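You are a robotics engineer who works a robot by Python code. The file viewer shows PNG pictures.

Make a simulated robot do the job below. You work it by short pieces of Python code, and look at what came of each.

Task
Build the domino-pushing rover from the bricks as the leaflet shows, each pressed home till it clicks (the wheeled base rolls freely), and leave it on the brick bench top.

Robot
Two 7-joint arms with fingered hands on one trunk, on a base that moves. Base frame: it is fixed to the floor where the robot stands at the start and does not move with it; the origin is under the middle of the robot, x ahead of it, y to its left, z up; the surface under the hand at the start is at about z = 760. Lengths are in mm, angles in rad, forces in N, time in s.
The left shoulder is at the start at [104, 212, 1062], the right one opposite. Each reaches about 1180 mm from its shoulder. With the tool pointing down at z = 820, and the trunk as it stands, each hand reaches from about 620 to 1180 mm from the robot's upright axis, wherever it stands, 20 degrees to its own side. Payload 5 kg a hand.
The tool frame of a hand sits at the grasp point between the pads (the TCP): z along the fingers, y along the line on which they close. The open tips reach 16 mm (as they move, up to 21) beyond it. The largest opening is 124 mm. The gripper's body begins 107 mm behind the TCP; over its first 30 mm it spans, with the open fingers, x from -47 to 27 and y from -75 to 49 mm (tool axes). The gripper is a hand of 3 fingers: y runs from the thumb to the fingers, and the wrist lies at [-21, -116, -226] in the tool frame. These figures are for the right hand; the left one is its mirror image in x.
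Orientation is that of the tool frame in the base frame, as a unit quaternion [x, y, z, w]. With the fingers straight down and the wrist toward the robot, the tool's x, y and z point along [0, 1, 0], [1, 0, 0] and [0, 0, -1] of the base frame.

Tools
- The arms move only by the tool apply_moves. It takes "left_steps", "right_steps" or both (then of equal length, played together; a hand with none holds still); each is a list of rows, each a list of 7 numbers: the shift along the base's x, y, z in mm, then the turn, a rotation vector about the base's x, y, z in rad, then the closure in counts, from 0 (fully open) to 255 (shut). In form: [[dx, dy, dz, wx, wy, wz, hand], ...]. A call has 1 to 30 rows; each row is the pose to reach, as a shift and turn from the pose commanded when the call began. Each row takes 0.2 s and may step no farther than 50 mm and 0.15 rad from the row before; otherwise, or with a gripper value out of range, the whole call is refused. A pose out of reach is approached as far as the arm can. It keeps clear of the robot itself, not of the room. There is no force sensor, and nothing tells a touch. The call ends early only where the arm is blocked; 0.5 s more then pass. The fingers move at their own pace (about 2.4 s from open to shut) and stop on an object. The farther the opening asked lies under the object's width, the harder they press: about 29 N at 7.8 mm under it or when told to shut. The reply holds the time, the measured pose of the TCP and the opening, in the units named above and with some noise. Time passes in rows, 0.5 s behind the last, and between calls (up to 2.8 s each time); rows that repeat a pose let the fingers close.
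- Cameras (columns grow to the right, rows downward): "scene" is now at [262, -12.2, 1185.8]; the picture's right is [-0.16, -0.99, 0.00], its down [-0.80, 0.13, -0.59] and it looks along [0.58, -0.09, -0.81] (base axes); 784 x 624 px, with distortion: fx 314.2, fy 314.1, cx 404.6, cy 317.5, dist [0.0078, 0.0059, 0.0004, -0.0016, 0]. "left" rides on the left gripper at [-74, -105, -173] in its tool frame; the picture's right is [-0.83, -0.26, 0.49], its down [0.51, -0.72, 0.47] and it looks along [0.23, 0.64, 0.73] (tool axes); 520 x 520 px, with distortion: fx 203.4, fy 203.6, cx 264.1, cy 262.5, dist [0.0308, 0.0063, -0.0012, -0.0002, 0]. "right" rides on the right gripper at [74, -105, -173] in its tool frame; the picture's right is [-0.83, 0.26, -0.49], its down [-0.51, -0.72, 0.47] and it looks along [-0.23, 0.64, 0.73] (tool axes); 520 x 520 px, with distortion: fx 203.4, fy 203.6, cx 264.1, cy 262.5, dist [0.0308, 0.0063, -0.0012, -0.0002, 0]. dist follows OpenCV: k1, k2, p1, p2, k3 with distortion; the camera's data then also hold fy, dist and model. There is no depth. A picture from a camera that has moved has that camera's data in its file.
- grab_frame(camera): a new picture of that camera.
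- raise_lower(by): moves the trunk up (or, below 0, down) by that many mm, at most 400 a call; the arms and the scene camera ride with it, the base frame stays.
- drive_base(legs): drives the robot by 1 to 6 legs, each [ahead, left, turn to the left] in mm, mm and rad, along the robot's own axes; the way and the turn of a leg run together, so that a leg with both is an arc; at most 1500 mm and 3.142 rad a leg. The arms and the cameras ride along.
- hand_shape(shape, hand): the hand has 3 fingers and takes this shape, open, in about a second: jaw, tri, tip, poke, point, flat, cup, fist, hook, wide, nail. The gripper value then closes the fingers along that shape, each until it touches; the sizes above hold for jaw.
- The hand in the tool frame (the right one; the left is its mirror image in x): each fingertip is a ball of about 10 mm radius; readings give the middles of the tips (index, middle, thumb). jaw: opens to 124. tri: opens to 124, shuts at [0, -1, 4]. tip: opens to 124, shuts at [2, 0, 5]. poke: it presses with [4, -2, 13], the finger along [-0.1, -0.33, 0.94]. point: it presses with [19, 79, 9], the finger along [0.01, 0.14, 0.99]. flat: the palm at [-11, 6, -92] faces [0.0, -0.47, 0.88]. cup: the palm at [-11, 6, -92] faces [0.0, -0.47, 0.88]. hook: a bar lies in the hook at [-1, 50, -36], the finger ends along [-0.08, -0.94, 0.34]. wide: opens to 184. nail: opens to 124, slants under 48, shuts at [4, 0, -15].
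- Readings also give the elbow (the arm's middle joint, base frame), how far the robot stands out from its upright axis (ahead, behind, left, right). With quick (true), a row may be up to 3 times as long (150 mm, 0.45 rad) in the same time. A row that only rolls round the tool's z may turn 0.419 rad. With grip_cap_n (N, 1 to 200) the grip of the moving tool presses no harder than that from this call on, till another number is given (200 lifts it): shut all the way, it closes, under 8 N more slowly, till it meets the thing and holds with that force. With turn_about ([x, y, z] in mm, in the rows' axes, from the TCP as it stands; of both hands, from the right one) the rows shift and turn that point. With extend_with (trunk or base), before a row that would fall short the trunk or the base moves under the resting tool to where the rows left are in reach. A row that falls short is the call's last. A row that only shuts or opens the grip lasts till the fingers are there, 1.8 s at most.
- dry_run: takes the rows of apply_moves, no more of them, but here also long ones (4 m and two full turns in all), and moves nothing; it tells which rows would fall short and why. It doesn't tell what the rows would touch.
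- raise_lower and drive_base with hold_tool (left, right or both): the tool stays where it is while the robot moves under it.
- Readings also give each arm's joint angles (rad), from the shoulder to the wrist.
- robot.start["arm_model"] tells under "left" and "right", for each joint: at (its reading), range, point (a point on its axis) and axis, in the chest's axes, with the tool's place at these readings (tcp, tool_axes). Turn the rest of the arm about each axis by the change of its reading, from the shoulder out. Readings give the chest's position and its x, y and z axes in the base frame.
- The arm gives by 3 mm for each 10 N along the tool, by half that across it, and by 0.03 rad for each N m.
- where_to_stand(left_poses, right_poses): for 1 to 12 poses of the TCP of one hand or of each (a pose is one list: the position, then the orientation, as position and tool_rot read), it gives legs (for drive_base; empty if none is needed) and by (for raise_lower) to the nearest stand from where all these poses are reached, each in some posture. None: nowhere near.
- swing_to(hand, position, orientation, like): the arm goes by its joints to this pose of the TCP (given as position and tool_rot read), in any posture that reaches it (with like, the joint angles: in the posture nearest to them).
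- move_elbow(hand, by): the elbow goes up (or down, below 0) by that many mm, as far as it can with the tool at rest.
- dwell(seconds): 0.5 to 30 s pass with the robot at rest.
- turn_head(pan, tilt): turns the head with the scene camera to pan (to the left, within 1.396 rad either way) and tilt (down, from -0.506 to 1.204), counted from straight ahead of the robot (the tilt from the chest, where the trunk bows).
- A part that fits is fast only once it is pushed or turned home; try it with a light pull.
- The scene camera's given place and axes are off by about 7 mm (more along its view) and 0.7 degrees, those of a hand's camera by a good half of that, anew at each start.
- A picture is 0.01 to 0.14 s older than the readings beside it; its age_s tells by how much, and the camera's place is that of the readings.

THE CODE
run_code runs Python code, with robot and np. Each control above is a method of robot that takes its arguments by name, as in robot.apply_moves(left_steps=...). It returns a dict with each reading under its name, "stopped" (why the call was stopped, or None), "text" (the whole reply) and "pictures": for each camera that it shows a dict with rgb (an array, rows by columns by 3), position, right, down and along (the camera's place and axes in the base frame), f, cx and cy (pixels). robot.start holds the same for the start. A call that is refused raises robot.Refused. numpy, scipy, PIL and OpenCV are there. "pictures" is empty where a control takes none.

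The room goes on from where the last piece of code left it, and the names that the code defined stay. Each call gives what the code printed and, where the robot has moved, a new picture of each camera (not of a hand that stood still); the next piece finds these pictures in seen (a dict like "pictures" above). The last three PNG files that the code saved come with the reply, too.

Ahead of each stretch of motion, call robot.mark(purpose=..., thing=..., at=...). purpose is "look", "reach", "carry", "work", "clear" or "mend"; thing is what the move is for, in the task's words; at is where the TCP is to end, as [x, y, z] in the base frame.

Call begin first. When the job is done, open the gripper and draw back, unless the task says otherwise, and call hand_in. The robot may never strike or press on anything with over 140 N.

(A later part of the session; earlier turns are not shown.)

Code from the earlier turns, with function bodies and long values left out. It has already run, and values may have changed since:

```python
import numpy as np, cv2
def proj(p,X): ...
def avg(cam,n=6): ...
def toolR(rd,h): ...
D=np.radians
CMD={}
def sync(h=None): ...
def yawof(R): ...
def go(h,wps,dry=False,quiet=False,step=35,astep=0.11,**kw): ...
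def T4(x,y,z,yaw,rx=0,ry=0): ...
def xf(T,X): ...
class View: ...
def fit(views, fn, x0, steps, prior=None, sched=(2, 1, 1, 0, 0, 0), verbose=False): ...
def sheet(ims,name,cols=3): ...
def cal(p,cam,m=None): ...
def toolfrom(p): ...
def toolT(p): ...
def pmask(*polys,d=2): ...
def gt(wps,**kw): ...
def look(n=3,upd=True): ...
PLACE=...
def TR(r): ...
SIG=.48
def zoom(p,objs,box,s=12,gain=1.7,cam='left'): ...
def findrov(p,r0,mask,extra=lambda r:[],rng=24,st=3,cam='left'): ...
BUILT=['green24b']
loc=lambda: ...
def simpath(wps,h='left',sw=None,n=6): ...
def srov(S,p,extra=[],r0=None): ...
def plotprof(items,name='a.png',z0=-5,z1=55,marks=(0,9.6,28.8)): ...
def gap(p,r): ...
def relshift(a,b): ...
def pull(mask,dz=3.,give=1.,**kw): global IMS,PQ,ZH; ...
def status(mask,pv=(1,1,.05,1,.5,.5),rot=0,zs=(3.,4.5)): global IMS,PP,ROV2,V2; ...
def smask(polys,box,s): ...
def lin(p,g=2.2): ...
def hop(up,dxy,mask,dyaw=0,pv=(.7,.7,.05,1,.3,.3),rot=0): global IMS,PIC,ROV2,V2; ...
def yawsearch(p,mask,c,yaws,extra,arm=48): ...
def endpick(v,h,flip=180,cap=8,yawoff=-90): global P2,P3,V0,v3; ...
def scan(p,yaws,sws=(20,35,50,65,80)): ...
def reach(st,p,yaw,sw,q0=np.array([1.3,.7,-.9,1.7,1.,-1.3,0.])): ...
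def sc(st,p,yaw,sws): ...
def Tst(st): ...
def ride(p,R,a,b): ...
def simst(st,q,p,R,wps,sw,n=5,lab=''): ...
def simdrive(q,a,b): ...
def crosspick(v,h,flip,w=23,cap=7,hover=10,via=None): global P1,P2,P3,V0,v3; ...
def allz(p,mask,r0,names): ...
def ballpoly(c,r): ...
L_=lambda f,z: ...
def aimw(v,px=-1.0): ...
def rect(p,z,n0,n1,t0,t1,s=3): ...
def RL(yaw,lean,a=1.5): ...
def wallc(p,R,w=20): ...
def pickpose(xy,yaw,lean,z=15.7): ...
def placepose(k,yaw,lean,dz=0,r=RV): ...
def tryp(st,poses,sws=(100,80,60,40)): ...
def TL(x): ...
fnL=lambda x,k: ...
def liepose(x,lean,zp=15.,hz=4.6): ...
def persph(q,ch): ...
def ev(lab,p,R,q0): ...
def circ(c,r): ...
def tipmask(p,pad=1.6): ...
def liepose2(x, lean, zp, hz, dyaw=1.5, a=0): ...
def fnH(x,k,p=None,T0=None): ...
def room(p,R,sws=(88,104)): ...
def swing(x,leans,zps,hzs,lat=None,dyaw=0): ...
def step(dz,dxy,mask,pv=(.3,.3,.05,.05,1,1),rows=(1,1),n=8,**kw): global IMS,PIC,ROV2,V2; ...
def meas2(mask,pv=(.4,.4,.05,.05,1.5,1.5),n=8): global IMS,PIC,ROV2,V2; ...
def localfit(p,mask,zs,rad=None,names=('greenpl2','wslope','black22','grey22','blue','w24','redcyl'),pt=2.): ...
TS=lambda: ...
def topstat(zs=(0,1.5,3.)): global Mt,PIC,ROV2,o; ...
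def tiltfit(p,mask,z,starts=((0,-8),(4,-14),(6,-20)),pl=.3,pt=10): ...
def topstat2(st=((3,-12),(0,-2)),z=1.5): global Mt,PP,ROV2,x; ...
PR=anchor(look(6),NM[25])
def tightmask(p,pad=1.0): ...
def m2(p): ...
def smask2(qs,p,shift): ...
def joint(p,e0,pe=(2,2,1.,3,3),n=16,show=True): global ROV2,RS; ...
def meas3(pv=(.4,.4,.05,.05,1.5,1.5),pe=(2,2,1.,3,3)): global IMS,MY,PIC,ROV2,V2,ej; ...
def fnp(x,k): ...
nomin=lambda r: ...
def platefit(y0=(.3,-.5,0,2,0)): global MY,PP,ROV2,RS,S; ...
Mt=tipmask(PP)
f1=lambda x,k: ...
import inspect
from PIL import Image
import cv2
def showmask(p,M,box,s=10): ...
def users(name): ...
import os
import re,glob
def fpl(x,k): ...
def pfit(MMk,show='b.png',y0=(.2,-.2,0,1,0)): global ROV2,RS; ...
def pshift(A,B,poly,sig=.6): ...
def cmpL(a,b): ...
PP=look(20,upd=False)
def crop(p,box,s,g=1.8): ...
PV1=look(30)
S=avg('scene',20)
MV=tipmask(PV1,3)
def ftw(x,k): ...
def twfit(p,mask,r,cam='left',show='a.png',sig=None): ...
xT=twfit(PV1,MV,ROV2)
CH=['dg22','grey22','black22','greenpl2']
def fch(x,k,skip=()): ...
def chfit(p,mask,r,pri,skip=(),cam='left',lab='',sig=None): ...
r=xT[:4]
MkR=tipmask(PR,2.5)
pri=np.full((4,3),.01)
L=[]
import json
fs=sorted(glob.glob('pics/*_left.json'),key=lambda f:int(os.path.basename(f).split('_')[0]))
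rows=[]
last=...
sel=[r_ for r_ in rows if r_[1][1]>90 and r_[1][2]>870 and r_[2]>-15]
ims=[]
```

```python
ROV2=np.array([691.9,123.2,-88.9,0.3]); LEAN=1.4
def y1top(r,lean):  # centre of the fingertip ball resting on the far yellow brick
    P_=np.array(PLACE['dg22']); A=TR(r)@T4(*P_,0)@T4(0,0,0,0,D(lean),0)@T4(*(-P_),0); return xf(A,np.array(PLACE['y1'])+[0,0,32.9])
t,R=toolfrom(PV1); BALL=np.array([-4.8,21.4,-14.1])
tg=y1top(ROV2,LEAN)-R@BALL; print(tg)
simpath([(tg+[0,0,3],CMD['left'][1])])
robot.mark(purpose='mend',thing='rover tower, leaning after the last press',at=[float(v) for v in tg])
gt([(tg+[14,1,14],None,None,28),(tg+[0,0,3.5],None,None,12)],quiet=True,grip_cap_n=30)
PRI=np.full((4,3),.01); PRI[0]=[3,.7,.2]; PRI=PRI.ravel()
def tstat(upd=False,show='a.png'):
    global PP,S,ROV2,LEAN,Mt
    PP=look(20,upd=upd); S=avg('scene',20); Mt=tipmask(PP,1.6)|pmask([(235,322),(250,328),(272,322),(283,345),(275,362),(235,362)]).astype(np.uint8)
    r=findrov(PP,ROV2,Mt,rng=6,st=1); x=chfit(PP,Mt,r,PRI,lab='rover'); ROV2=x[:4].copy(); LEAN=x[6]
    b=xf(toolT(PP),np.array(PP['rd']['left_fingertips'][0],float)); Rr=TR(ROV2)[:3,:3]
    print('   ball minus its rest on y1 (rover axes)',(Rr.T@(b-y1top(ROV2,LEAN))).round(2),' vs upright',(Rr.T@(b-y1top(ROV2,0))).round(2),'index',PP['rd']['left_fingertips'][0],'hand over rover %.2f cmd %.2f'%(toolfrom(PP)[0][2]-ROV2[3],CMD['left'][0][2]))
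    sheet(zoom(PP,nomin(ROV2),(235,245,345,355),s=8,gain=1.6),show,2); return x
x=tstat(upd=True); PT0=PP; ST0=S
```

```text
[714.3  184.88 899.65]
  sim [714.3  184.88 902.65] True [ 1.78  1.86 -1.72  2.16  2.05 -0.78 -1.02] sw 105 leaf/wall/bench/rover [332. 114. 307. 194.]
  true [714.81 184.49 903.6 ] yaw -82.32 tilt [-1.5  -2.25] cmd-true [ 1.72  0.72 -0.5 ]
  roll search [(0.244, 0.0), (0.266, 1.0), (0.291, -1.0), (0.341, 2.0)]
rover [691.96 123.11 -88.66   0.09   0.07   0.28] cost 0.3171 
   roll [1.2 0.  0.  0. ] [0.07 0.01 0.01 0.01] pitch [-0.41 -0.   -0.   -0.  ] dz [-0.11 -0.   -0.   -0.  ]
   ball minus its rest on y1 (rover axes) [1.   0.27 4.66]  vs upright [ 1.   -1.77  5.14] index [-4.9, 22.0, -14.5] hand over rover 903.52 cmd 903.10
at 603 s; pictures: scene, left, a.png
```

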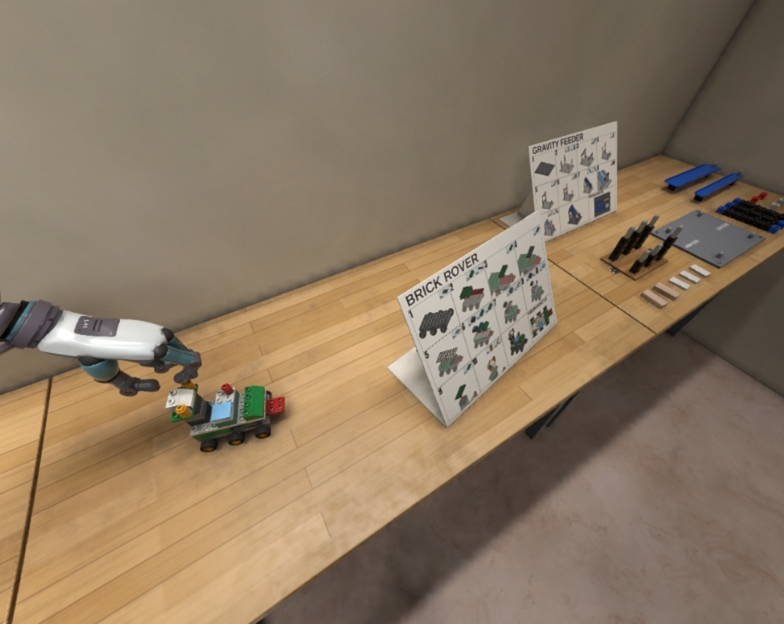

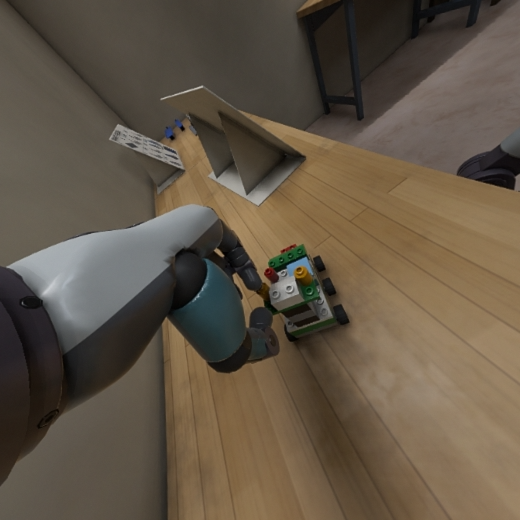

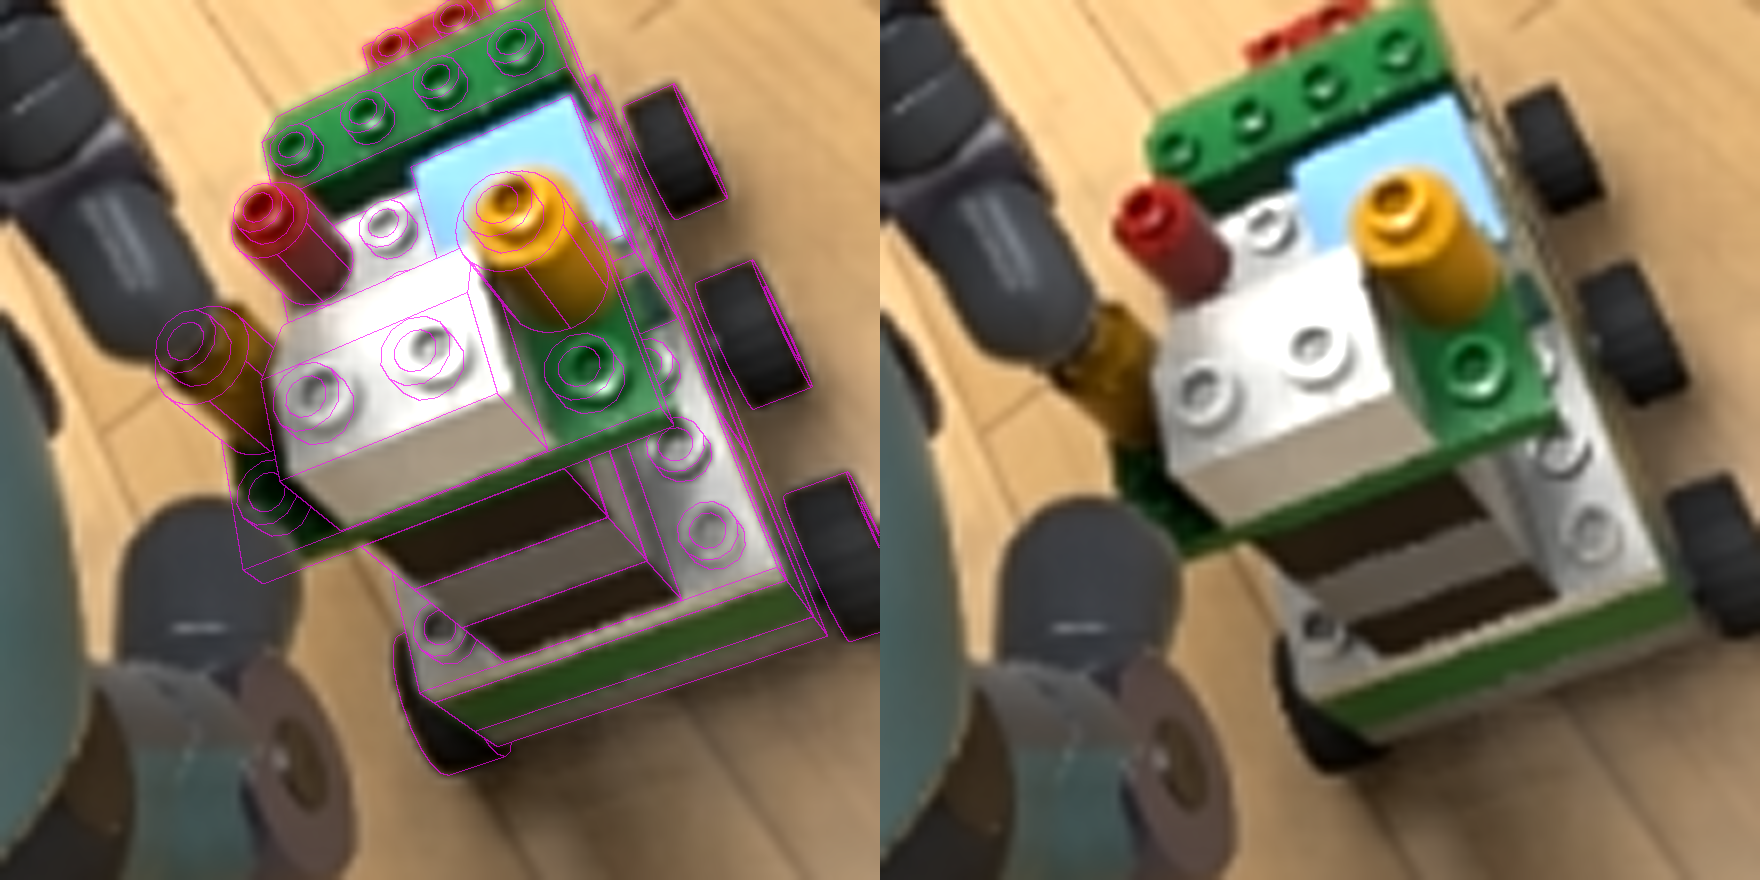

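```python
p0,R0=CMD['left']; PZ0=p0.copy()
go('left',[(p0+[-.1,.9,-4.6],None,None,5),(p0+[.7,.9,-8.6],None,None,2)],quiet=True,grip_cap_n=30)
x=tstat(); PT1=PP
```

```text
true [717.49 184.37 898.56] yaw -82.30 tilt [-1.41 -2.48] cmd-true [-0.25  1.73 -4.06]
  roll search [(0.179, -2.0), (0.218, -1.0), (0.238, -3.0), (0.323, -4.0)]
rover [692.09 125.78 -88.71   0.62   0.22   0.28] cost 0.3170 
   roll [-0.  0.  0.  0.] [0.07 0.01 0.01 0.01] pitch [0.15 0.   0.   0.  ] dz [-0.16 -0.   -0.   -0.  ]
   ball minus its rest on y1 (rover axes) [1.04 0.11 1.16]  vs upright [1.04 0.11 1.16] index [-5.2, 19.3, -16.1] hand over rover 897.95 cmd 894.50
at 604 s; pictures: scene, left, a.png
```

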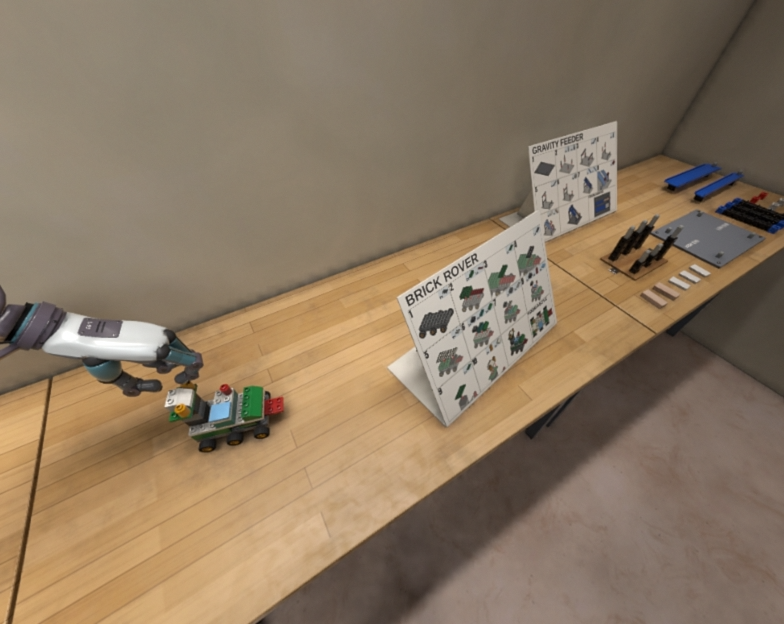

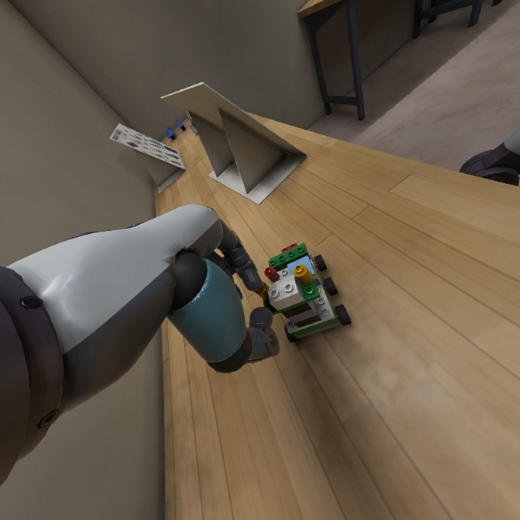

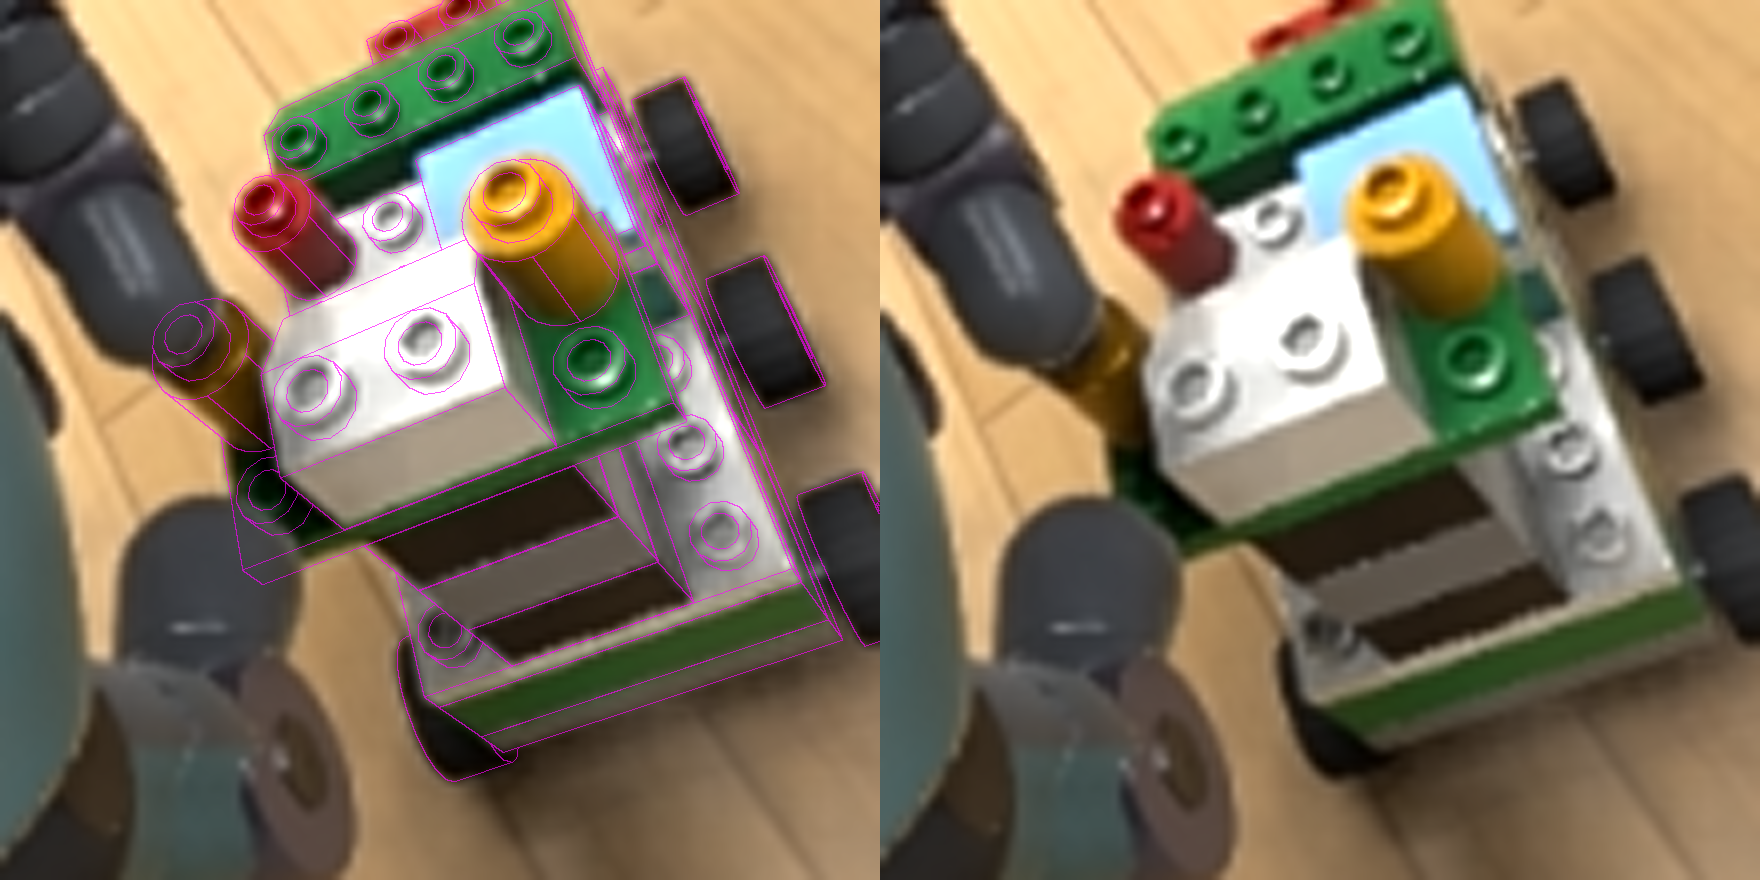

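```python
p0,R0=CMD['left']
go('left',[(p0+[0,0,-3.8],None,None,2)],quiet=True,grip_cap_n=40)
x=tstat(); PT2=PP
```

```text
true [716.46 184.6  897.87] yaw -82.21 tilt [-1.34 -2.91] cmd-true [ 0.78  1.51 -7.17]
  roll search [(0.224, 1.0), (0.235, 0.0), (0.302, 2.0), (0.317, -1.0)]
rover [691.45 125.37 -88.66   0.33   0.19   0.1 ] cost 0.3174 
   roll [-0.09 -0.   -0.   -0.  ] [0.07 0.01 0.01 0.01] pitch [-0.09 -0.    0.    0.  ] dz [-0.24 -0.   -0.   -0.  ]
   ball minus its rest on y1 (rover axes) [ 0.29 -0.36  0.93]  vs upright [ 0.29 -0.21  0.89] index [-5.2, 19.3, -16.1] hand over rover 897.54 cmd 890.70
at 605 s; pictures: scene, a.png
```

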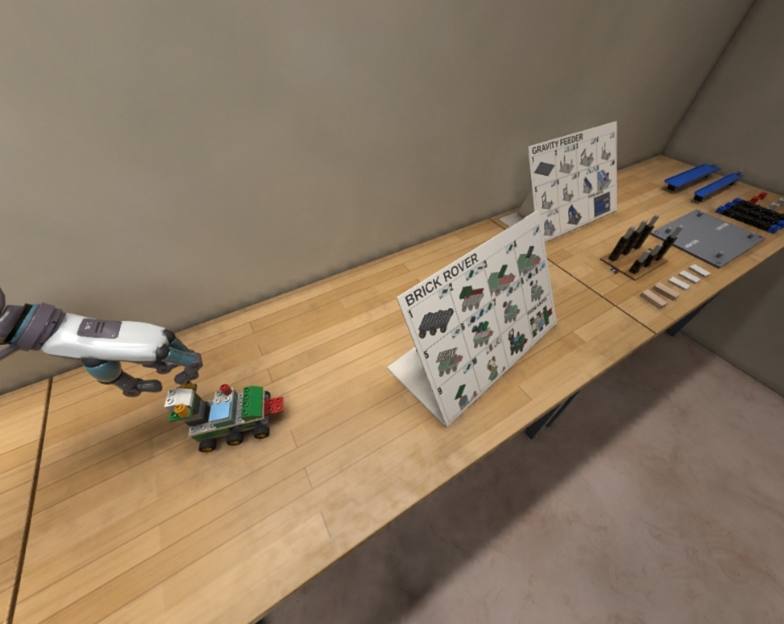

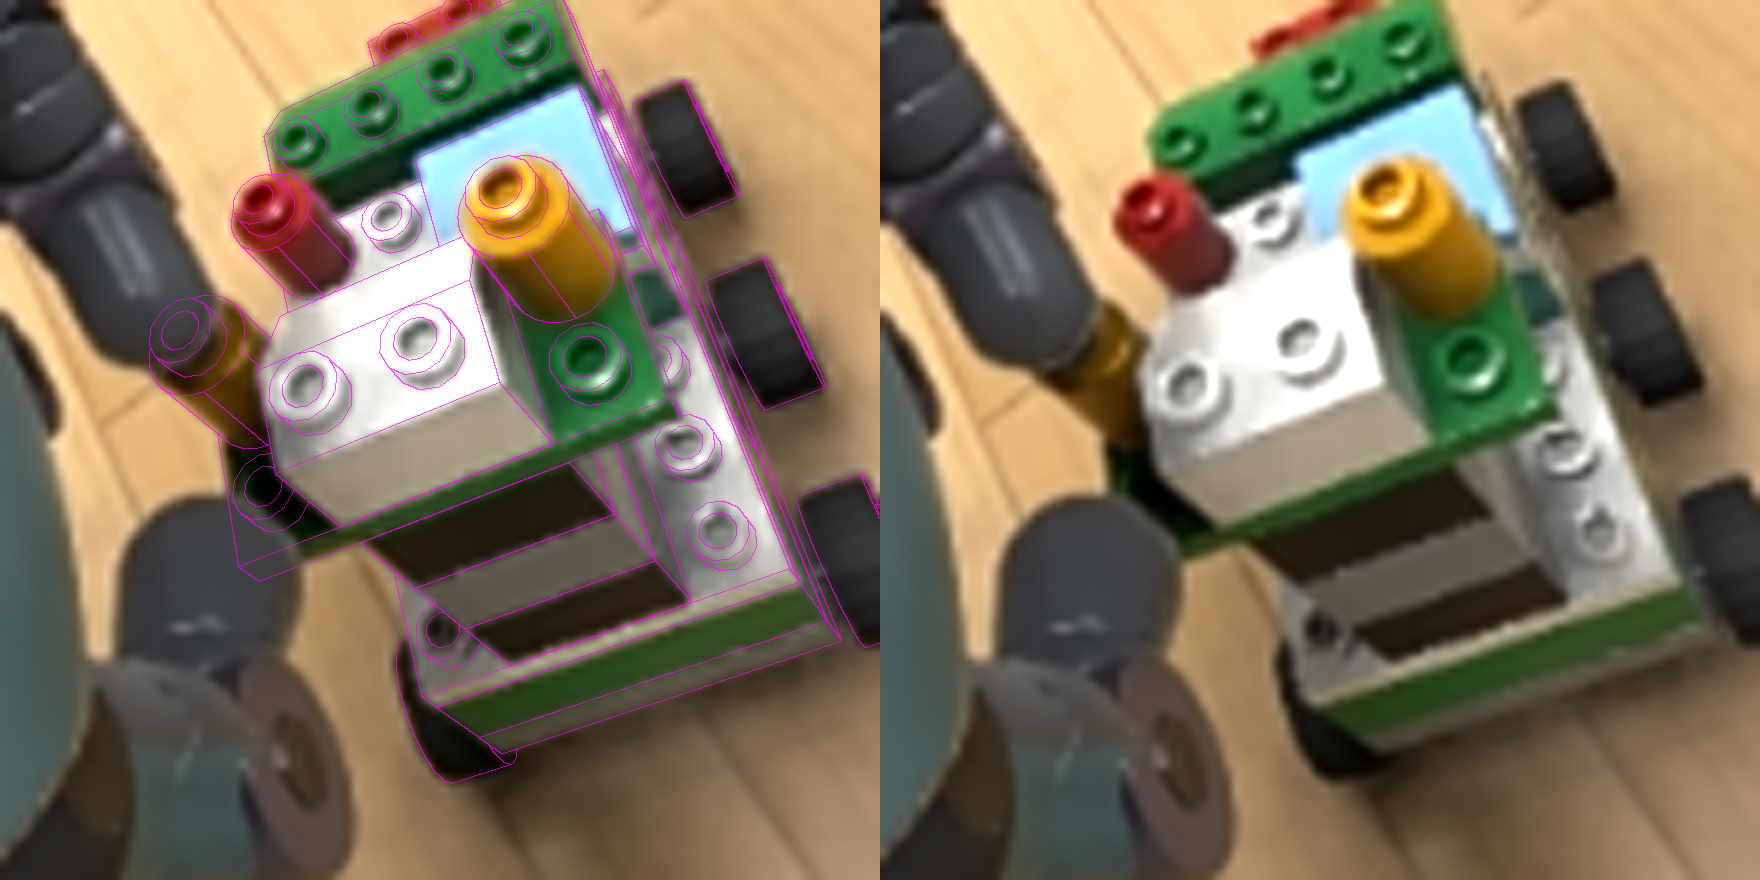

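```python
p0,R0=CMD['left']
go('left',[(p0+[-.6,0,-2.9],None,None,2)],quiet=True,grip_cap_n=40)
x=tstat(); PT3=PP
x=chfit(PP,Mt,ROV2,np.tile([1,.5,.2],4),lab='all joints')
```

```text
true [716.37 183.7  897.82] yaw -82.15 tilt [-1.3 -3.1] cmd-true [  0.26   2.41 -10.02]
  roll search [(0.192, 2.0), (0.209, 1.0), (0.28, 3.0), (0.294, 0.0)]
rover [691.47 123.84 -88.66   0.29   0.1    0.09] cost 0.3233 
   roll [-0. -0. -0. -0.] [0.07 0.01 0.01 0.01] pitch [-0.14 -0.   -0.   -0.  ] dz [-0.25 -0.   -0.   -0.  ]
   ball minus its rest on y1 (rover axes) [ 0.32  0.33 -0.64]  vs upright [ 0.32  0.33 -0.64] index [-4.6, 20.0, -14.5] hand over rover 897.53 cmd 887.80
all joints [691.49 123.83 -88.66   0.33   0.15   0.04] cost 0.3213 
   roll [ 0.22 -0.54  0.4  -0.45] [0.16 0.31 0.33 0.23] pitch [ 0.03  0.2  -0.41  0.2 ] dz [-0.16 -0.04 -0.13 -0.16]
at 605 s; pictures: scene, a.png
```

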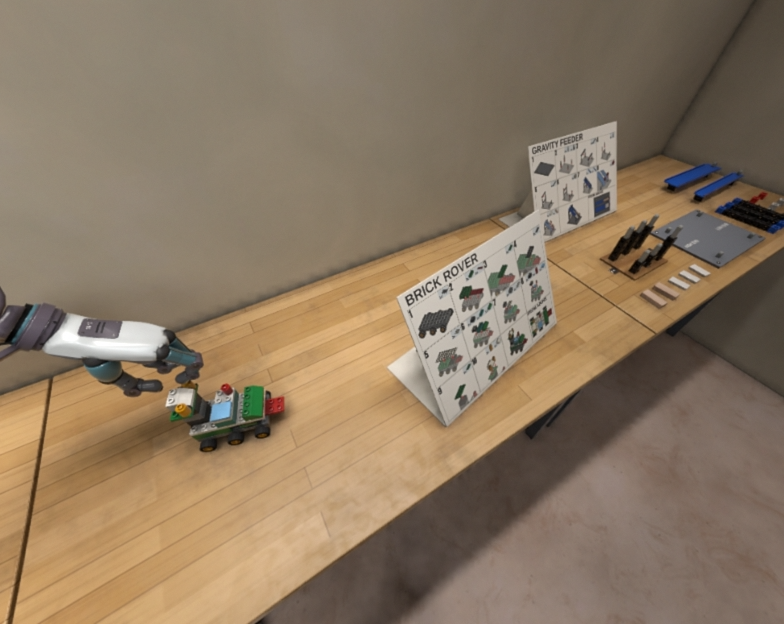

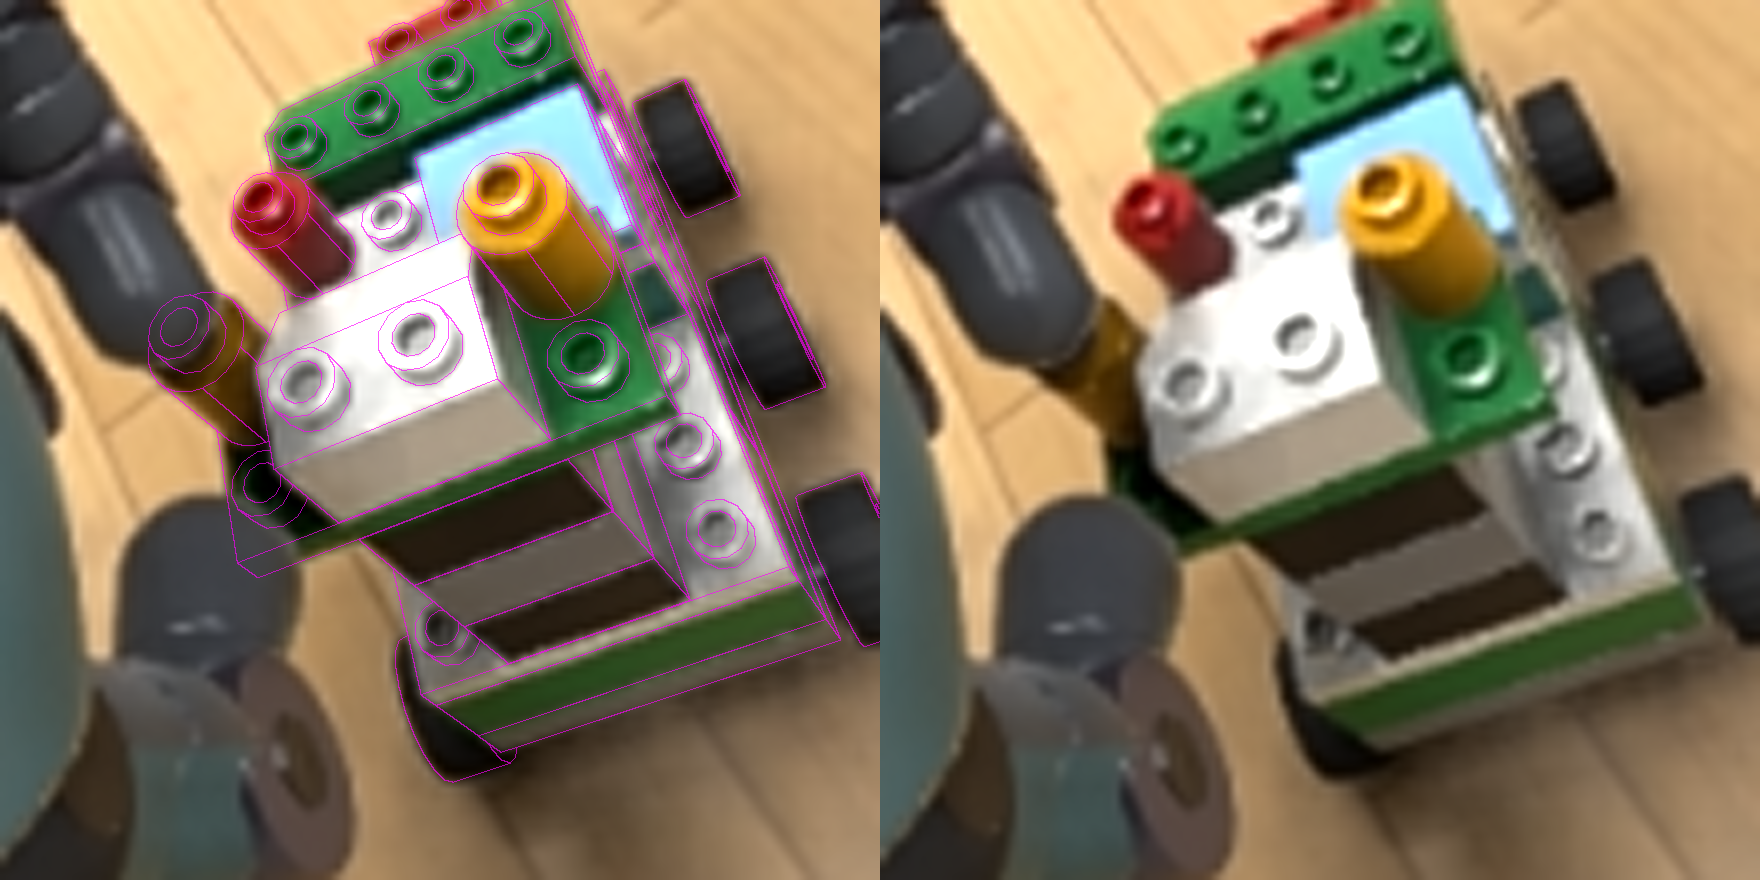

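```python
p0,R0=CMD['left']
robot.mark(purpose='clear',thing='rover tower',at=[float(v) for v in toolfrom(PP)[0]+[0,0,14]])
go('left',[(np.r_[p0[0]+.5,p0[1],893],None,None,5.5),(np.r_[p0[0]+1.2,p0[1],898.5],None,None,5.5),(np.r_[p0[0]+1.2,p0[1],911],None,None,13)],quiet=True,grip_cap_n=30)
x=tstat(upd=True); PT4=PP
x=chfit(PP,Mt,ROV2,np.tile([1,.5,.2],4),lab='all joints')
xT=twfit(PP,Mt,ROV2,show='b.png')
```

```text
true [715.91 186.95 909.55] yaw -82.32 tilt [-1.41 -2.31] cmd-true [ 1.92 -0.84  1.45]
  roll search [(0.206, 6.0), (0.267, 5.0), (0.336, 4.0), (0.393, 3.0)]
rover [691.79 117.37 -88.59  -0.3    0.2    0.14] cost 0.3385 
   roll [-0.94 -0.   -0.   -0.  ] [0.08 0.01 0.01 0.01] pitch [-0.3  0.  -0.  -0. ] dz [-0.1 -0.  -0.  -0. ]
   ball minus its rest on y1 (rover axes) [-5.76 -0.69  8.83]  vs upright [-5.76  0.89  8.42] index [-3.8, 23.4, -11.4] hand over rover 909.85 cmd 911.00
all joints [691.76 117.56 -88.7   -0.09   0.11   0.2 ] cost 0.3328 
   roll [-0.29 -0.15  0.   -1.11] [0.15 0.26 0.3  0.23] pitch [-0.2   0.01 -0.38  0.24] dz [-0.01  0.08 -0.1  -0.21]
[691.82 117.23 -88.81  -0.49  -0.03   0.1 ] [0.05 0.08 0.04 0.1  0.05 0.04] cost 0.318
  dg22      dx,dy,dz,roll [-0.04 -1.37  0.25 -2.21] [0.18 0.14 0.41 0.92]
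  grey22    dx,dy,dz,roll [-0.27 -0.01 -0.29  0.31] [0.2  0.43 0.42 1.32]
  black22   dx,dy,dz,roll [-0.07  0.14 -0.22 -0.48] [0.18 0.24 0.39 0.88]
  greenpl2  dx,dy,dz,roll [-0.06  0.47 -0.76 -1.2 ] [0.18 0.12 0.27 0.29]
  wslope    dx,dy,dz,roll [-0.37  0.42 -0.27 -0.86] [0.16 0.14 0.25 0.23]
  y1        dx,dy,dz,roll [-0.2   0.58 -0.57 -0.68] [0.25 0.31 0.37 0.92]
  y2        dx,dy,dz,roll [ 0.13  0.11  0.2  -2.5 ] [0.2  0.19 0.27 0.53]
at 606 s; pictures: scene, left, a.png, b.png
```

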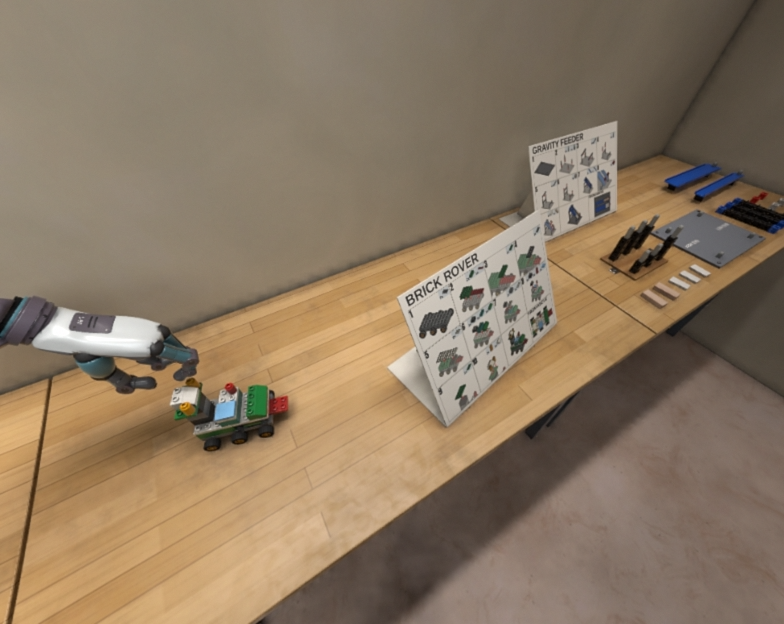

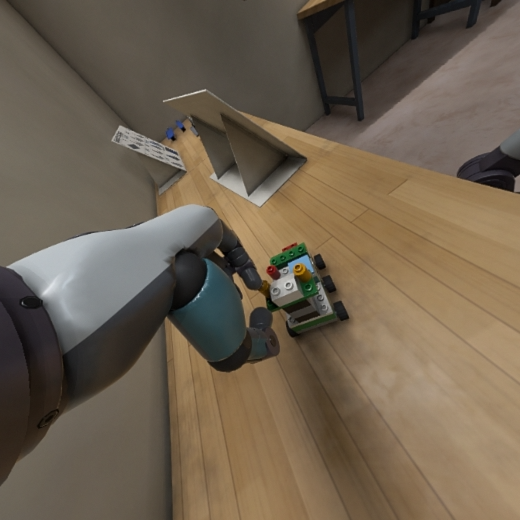

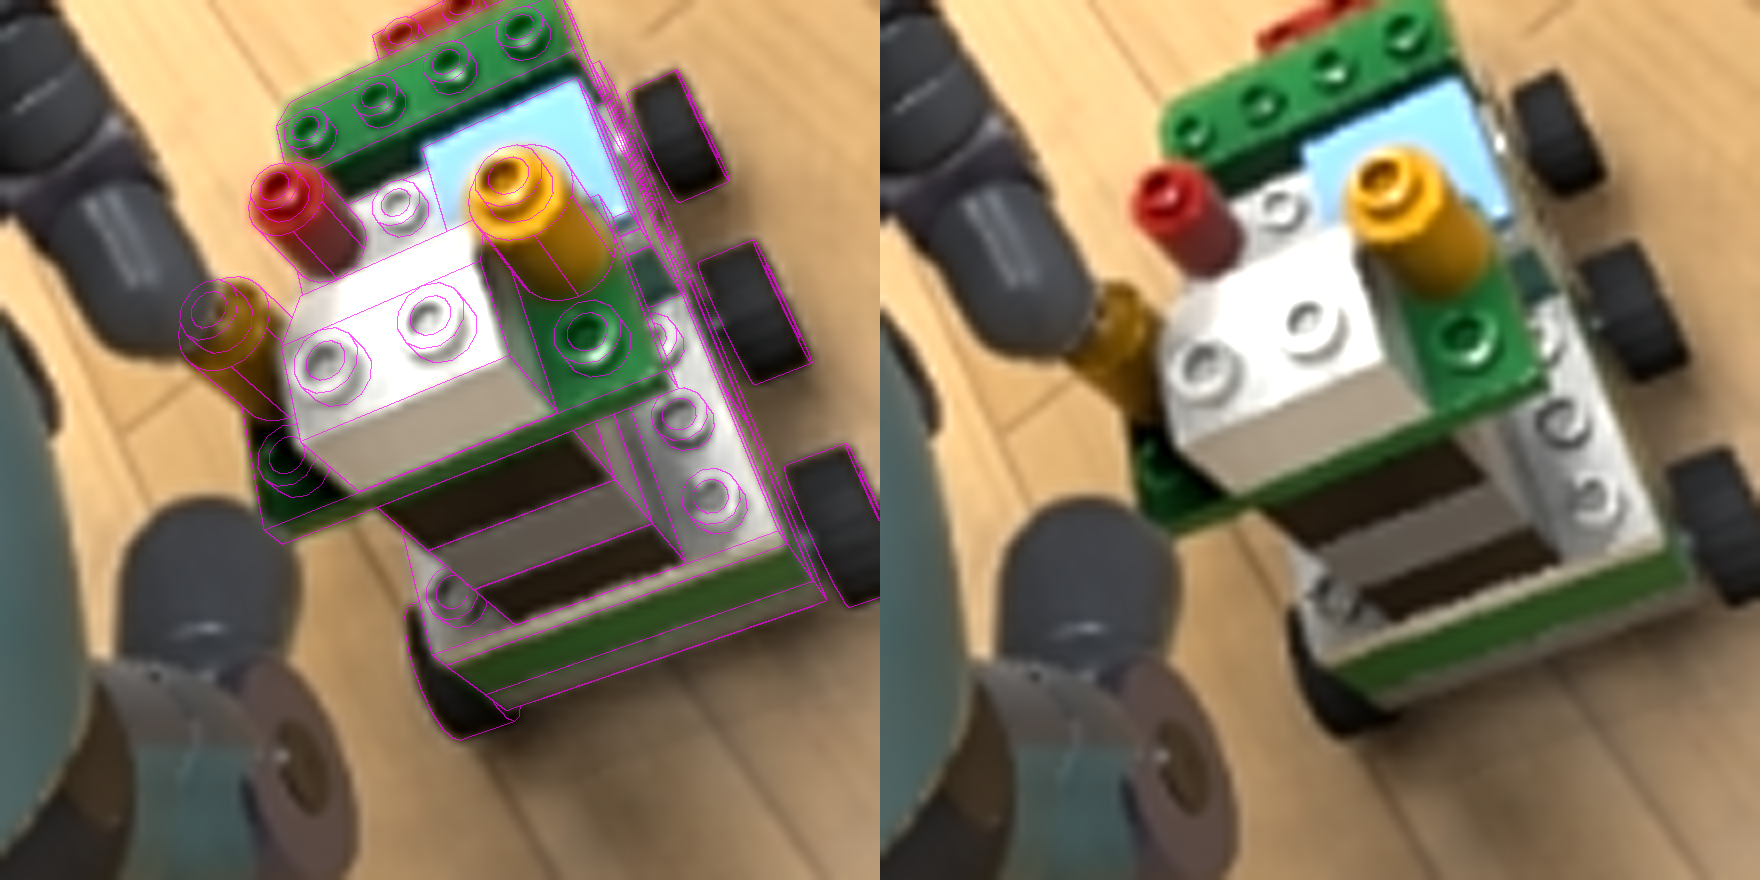

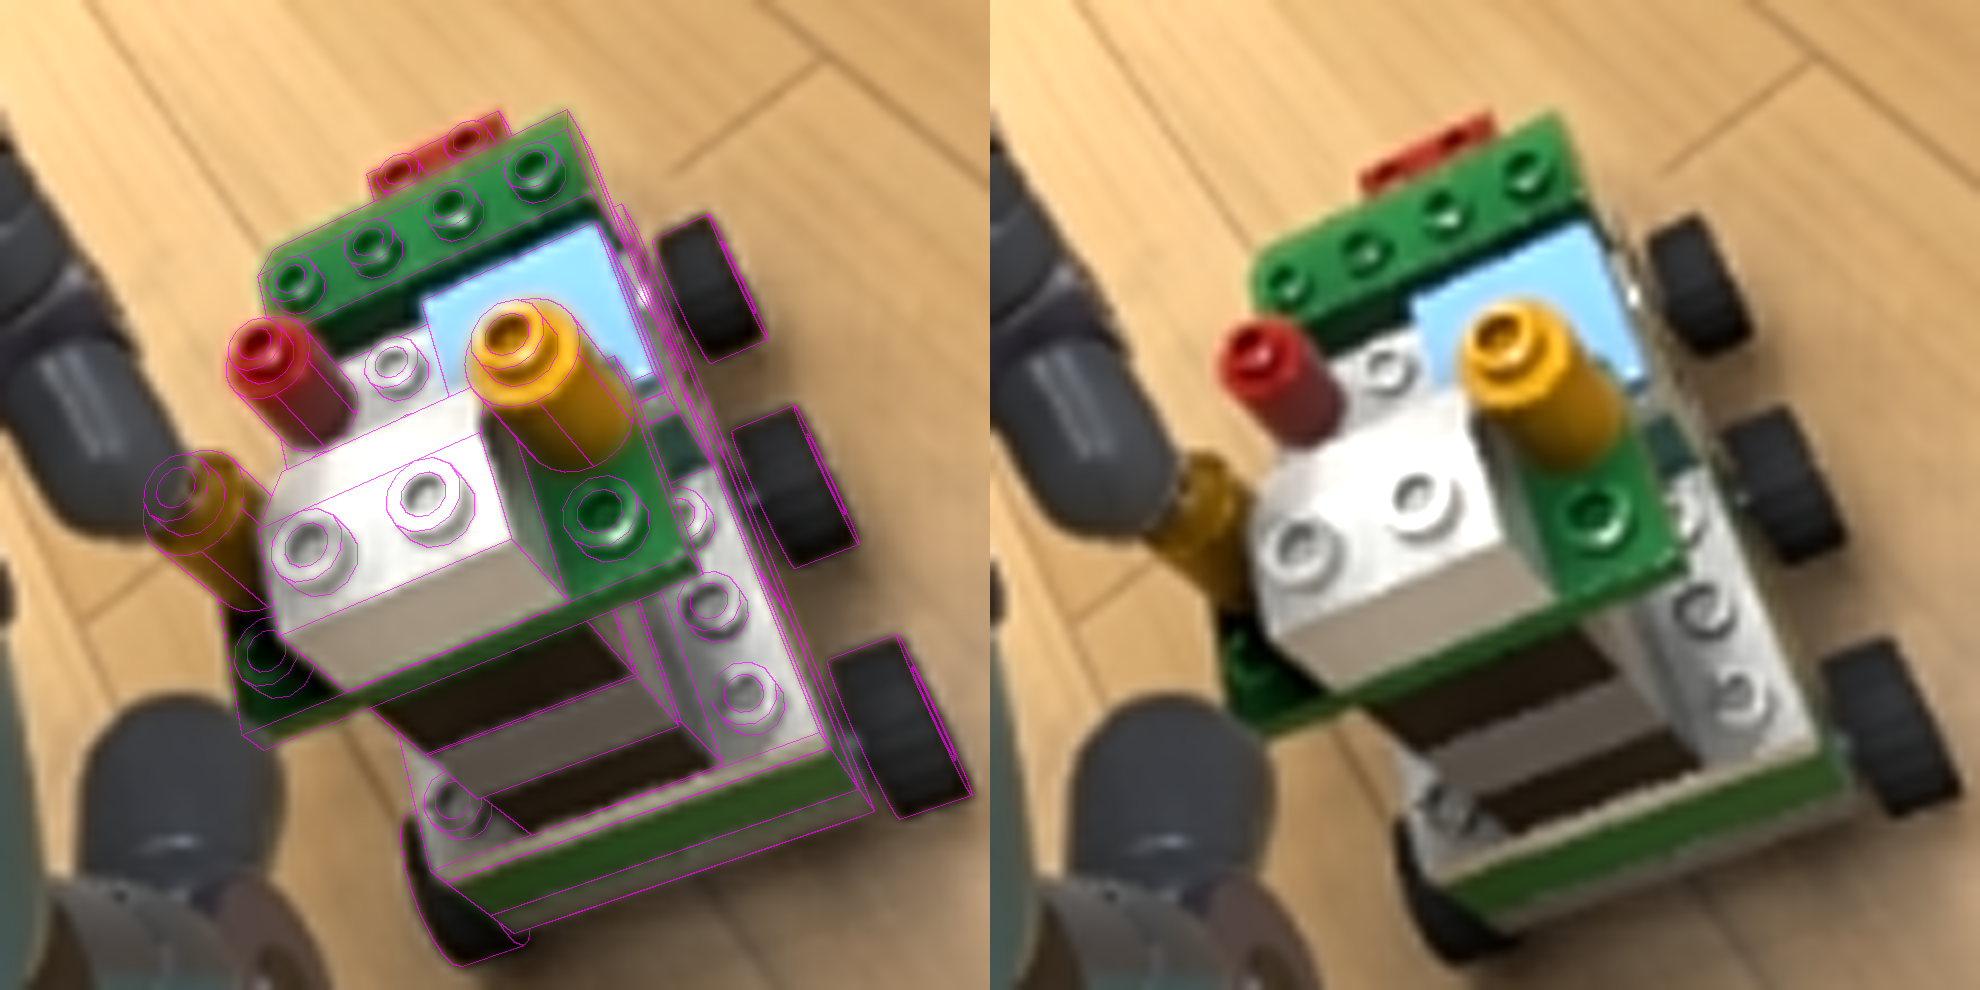

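```python
rr=robot.dwell(seconds=5)
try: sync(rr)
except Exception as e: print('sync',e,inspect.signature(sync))
x=tstat(upd=True); PT5=PP
x=chfit(PP,Mt,ROV2,np.tile([1,.5,.2],4),lab='all joints')
P2_={'top':[(268,272),(300,262),(316,264),(320,293),(270,312)],'y2':[(292,262),(308,262),(313,281),(302,283)],'tower':[(286,310),(306,302),(316,314),(296,322)],'rear':[(290,326),(334,310),(339,320),(298,335)],'front':[(268,256),(304,241),(308,252),(272,266)],'bench':[(350,250),(420,250),(420,380),(360,380)]}
for k,pl in P2_.items(): print('  %-8s'%k,*pshift(PT4['rgb'],PT5['rgb'],pl))
```

```text
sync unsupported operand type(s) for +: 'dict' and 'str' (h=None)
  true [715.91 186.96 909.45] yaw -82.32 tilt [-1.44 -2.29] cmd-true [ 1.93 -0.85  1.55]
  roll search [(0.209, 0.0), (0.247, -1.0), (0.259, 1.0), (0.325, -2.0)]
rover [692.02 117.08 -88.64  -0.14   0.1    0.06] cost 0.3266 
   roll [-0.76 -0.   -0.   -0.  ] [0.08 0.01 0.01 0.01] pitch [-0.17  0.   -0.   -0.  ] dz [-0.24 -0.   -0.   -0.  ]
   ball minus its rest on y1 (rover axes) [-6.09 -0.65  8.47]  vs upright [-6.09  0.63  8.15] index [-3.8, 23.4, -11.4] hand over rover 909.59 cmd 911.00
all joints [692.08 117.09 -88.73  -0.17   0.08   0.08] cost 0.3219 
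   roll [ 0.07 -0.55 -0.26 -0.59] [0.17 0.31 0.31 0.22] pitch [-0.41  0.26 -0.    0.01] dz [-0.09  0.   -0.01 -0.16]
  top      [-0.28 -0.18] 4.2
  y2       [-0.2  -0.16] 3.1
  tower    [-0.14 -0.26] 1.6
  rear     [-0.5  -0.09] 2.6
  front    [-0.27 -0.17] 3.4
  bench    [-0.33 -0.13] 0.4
at 611 s; pictures: scene, a.png
```

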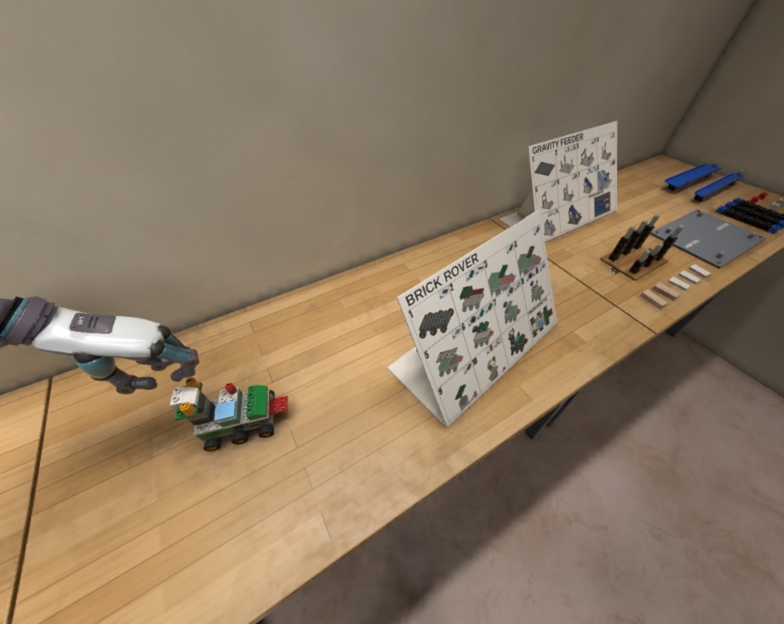

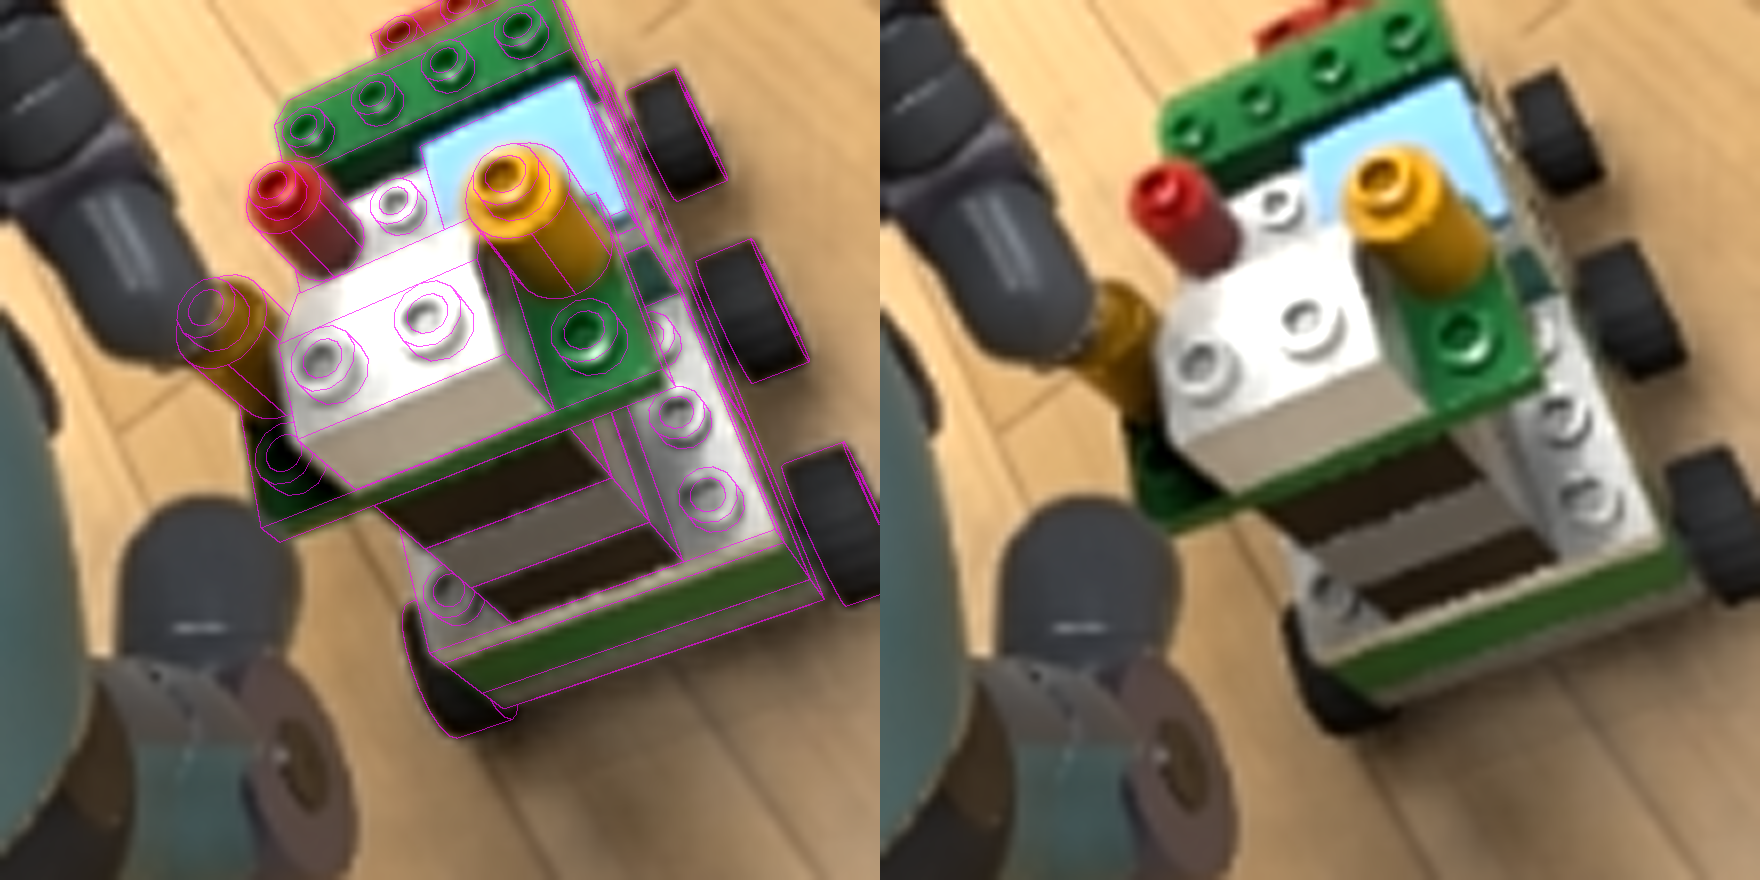

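```python
def lowfit(p,mask,r):
    # rover pose from the lower parts only; the tower is fitted as a free rigid lean so that it does not bias the base
    x=chfit(p,mask,r,PRI,lab='  '); return x
outs=[]
for p,r in ((PT0,[691.96,123.11,-88.66,.09]),(PT3,[691.47,123.84,-88.66,.29]),(PT5,[692.02,117.08,-88.64,-.14])):
    Mk=tipmask(p,1.6)|pmask([(235,322),(250,328),(272,322),(283,345),(275,362),(235,362)]).astype(np.uint8)
    x=lowfit(p,Mk,r); x0=x.copy(); x0[6:]=0
    u=proj(cal(p,'left'),xf(TR(x[:4]),[-48,-6,105])[None])[0].astype(int); bx=(u[0]-30,u[1]-30,u[0]+30,u[1]+30)
    outs+=[zoom(p,fch(x0,0),bx,s=11,gain=1.15)[0],zoom(p,fch(x,0),bx,s=11,gain=1.15)[0]]
sheet([outs[0],outs[2],outs[4],outs[1],outs[3],outs[5]],'a.png',3)
```

```text
[692.   122.98 -88.68  -0.03   0.08   0.24] cost 0.3183 
   roll [1.19 0.   0.   0.  ] [0.07 0.01 0.01 0.01] pitch [-0.37 -0.    0.    0.  ] dz [-0.12 -0.   -0.   -0.  ]
   [691.47 123.78 -88.66   0.25   0.09   0.06] cost 0.3228 
   roll [-0.02 -0.   -0.   -0.  ] [0.07 0.01 0.01 0.01] pitch [-0.05 -0.   -0.   -0.  ] dz [-0.35 -0.   -0.   -0.  ]
   [692.02 117.02 -88.65  -0.26   0.06   0.1 ] cost 0.3281 
   roll [-0.71 -0.   -0.   -0.  ] [0.08 0.01 0.01 0.01] pitch [-0.23  0.   -0.   -0.  ] dz [-0.25 -0.   -0.   -0.  ]
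at 611 s; pictures: a.png
```

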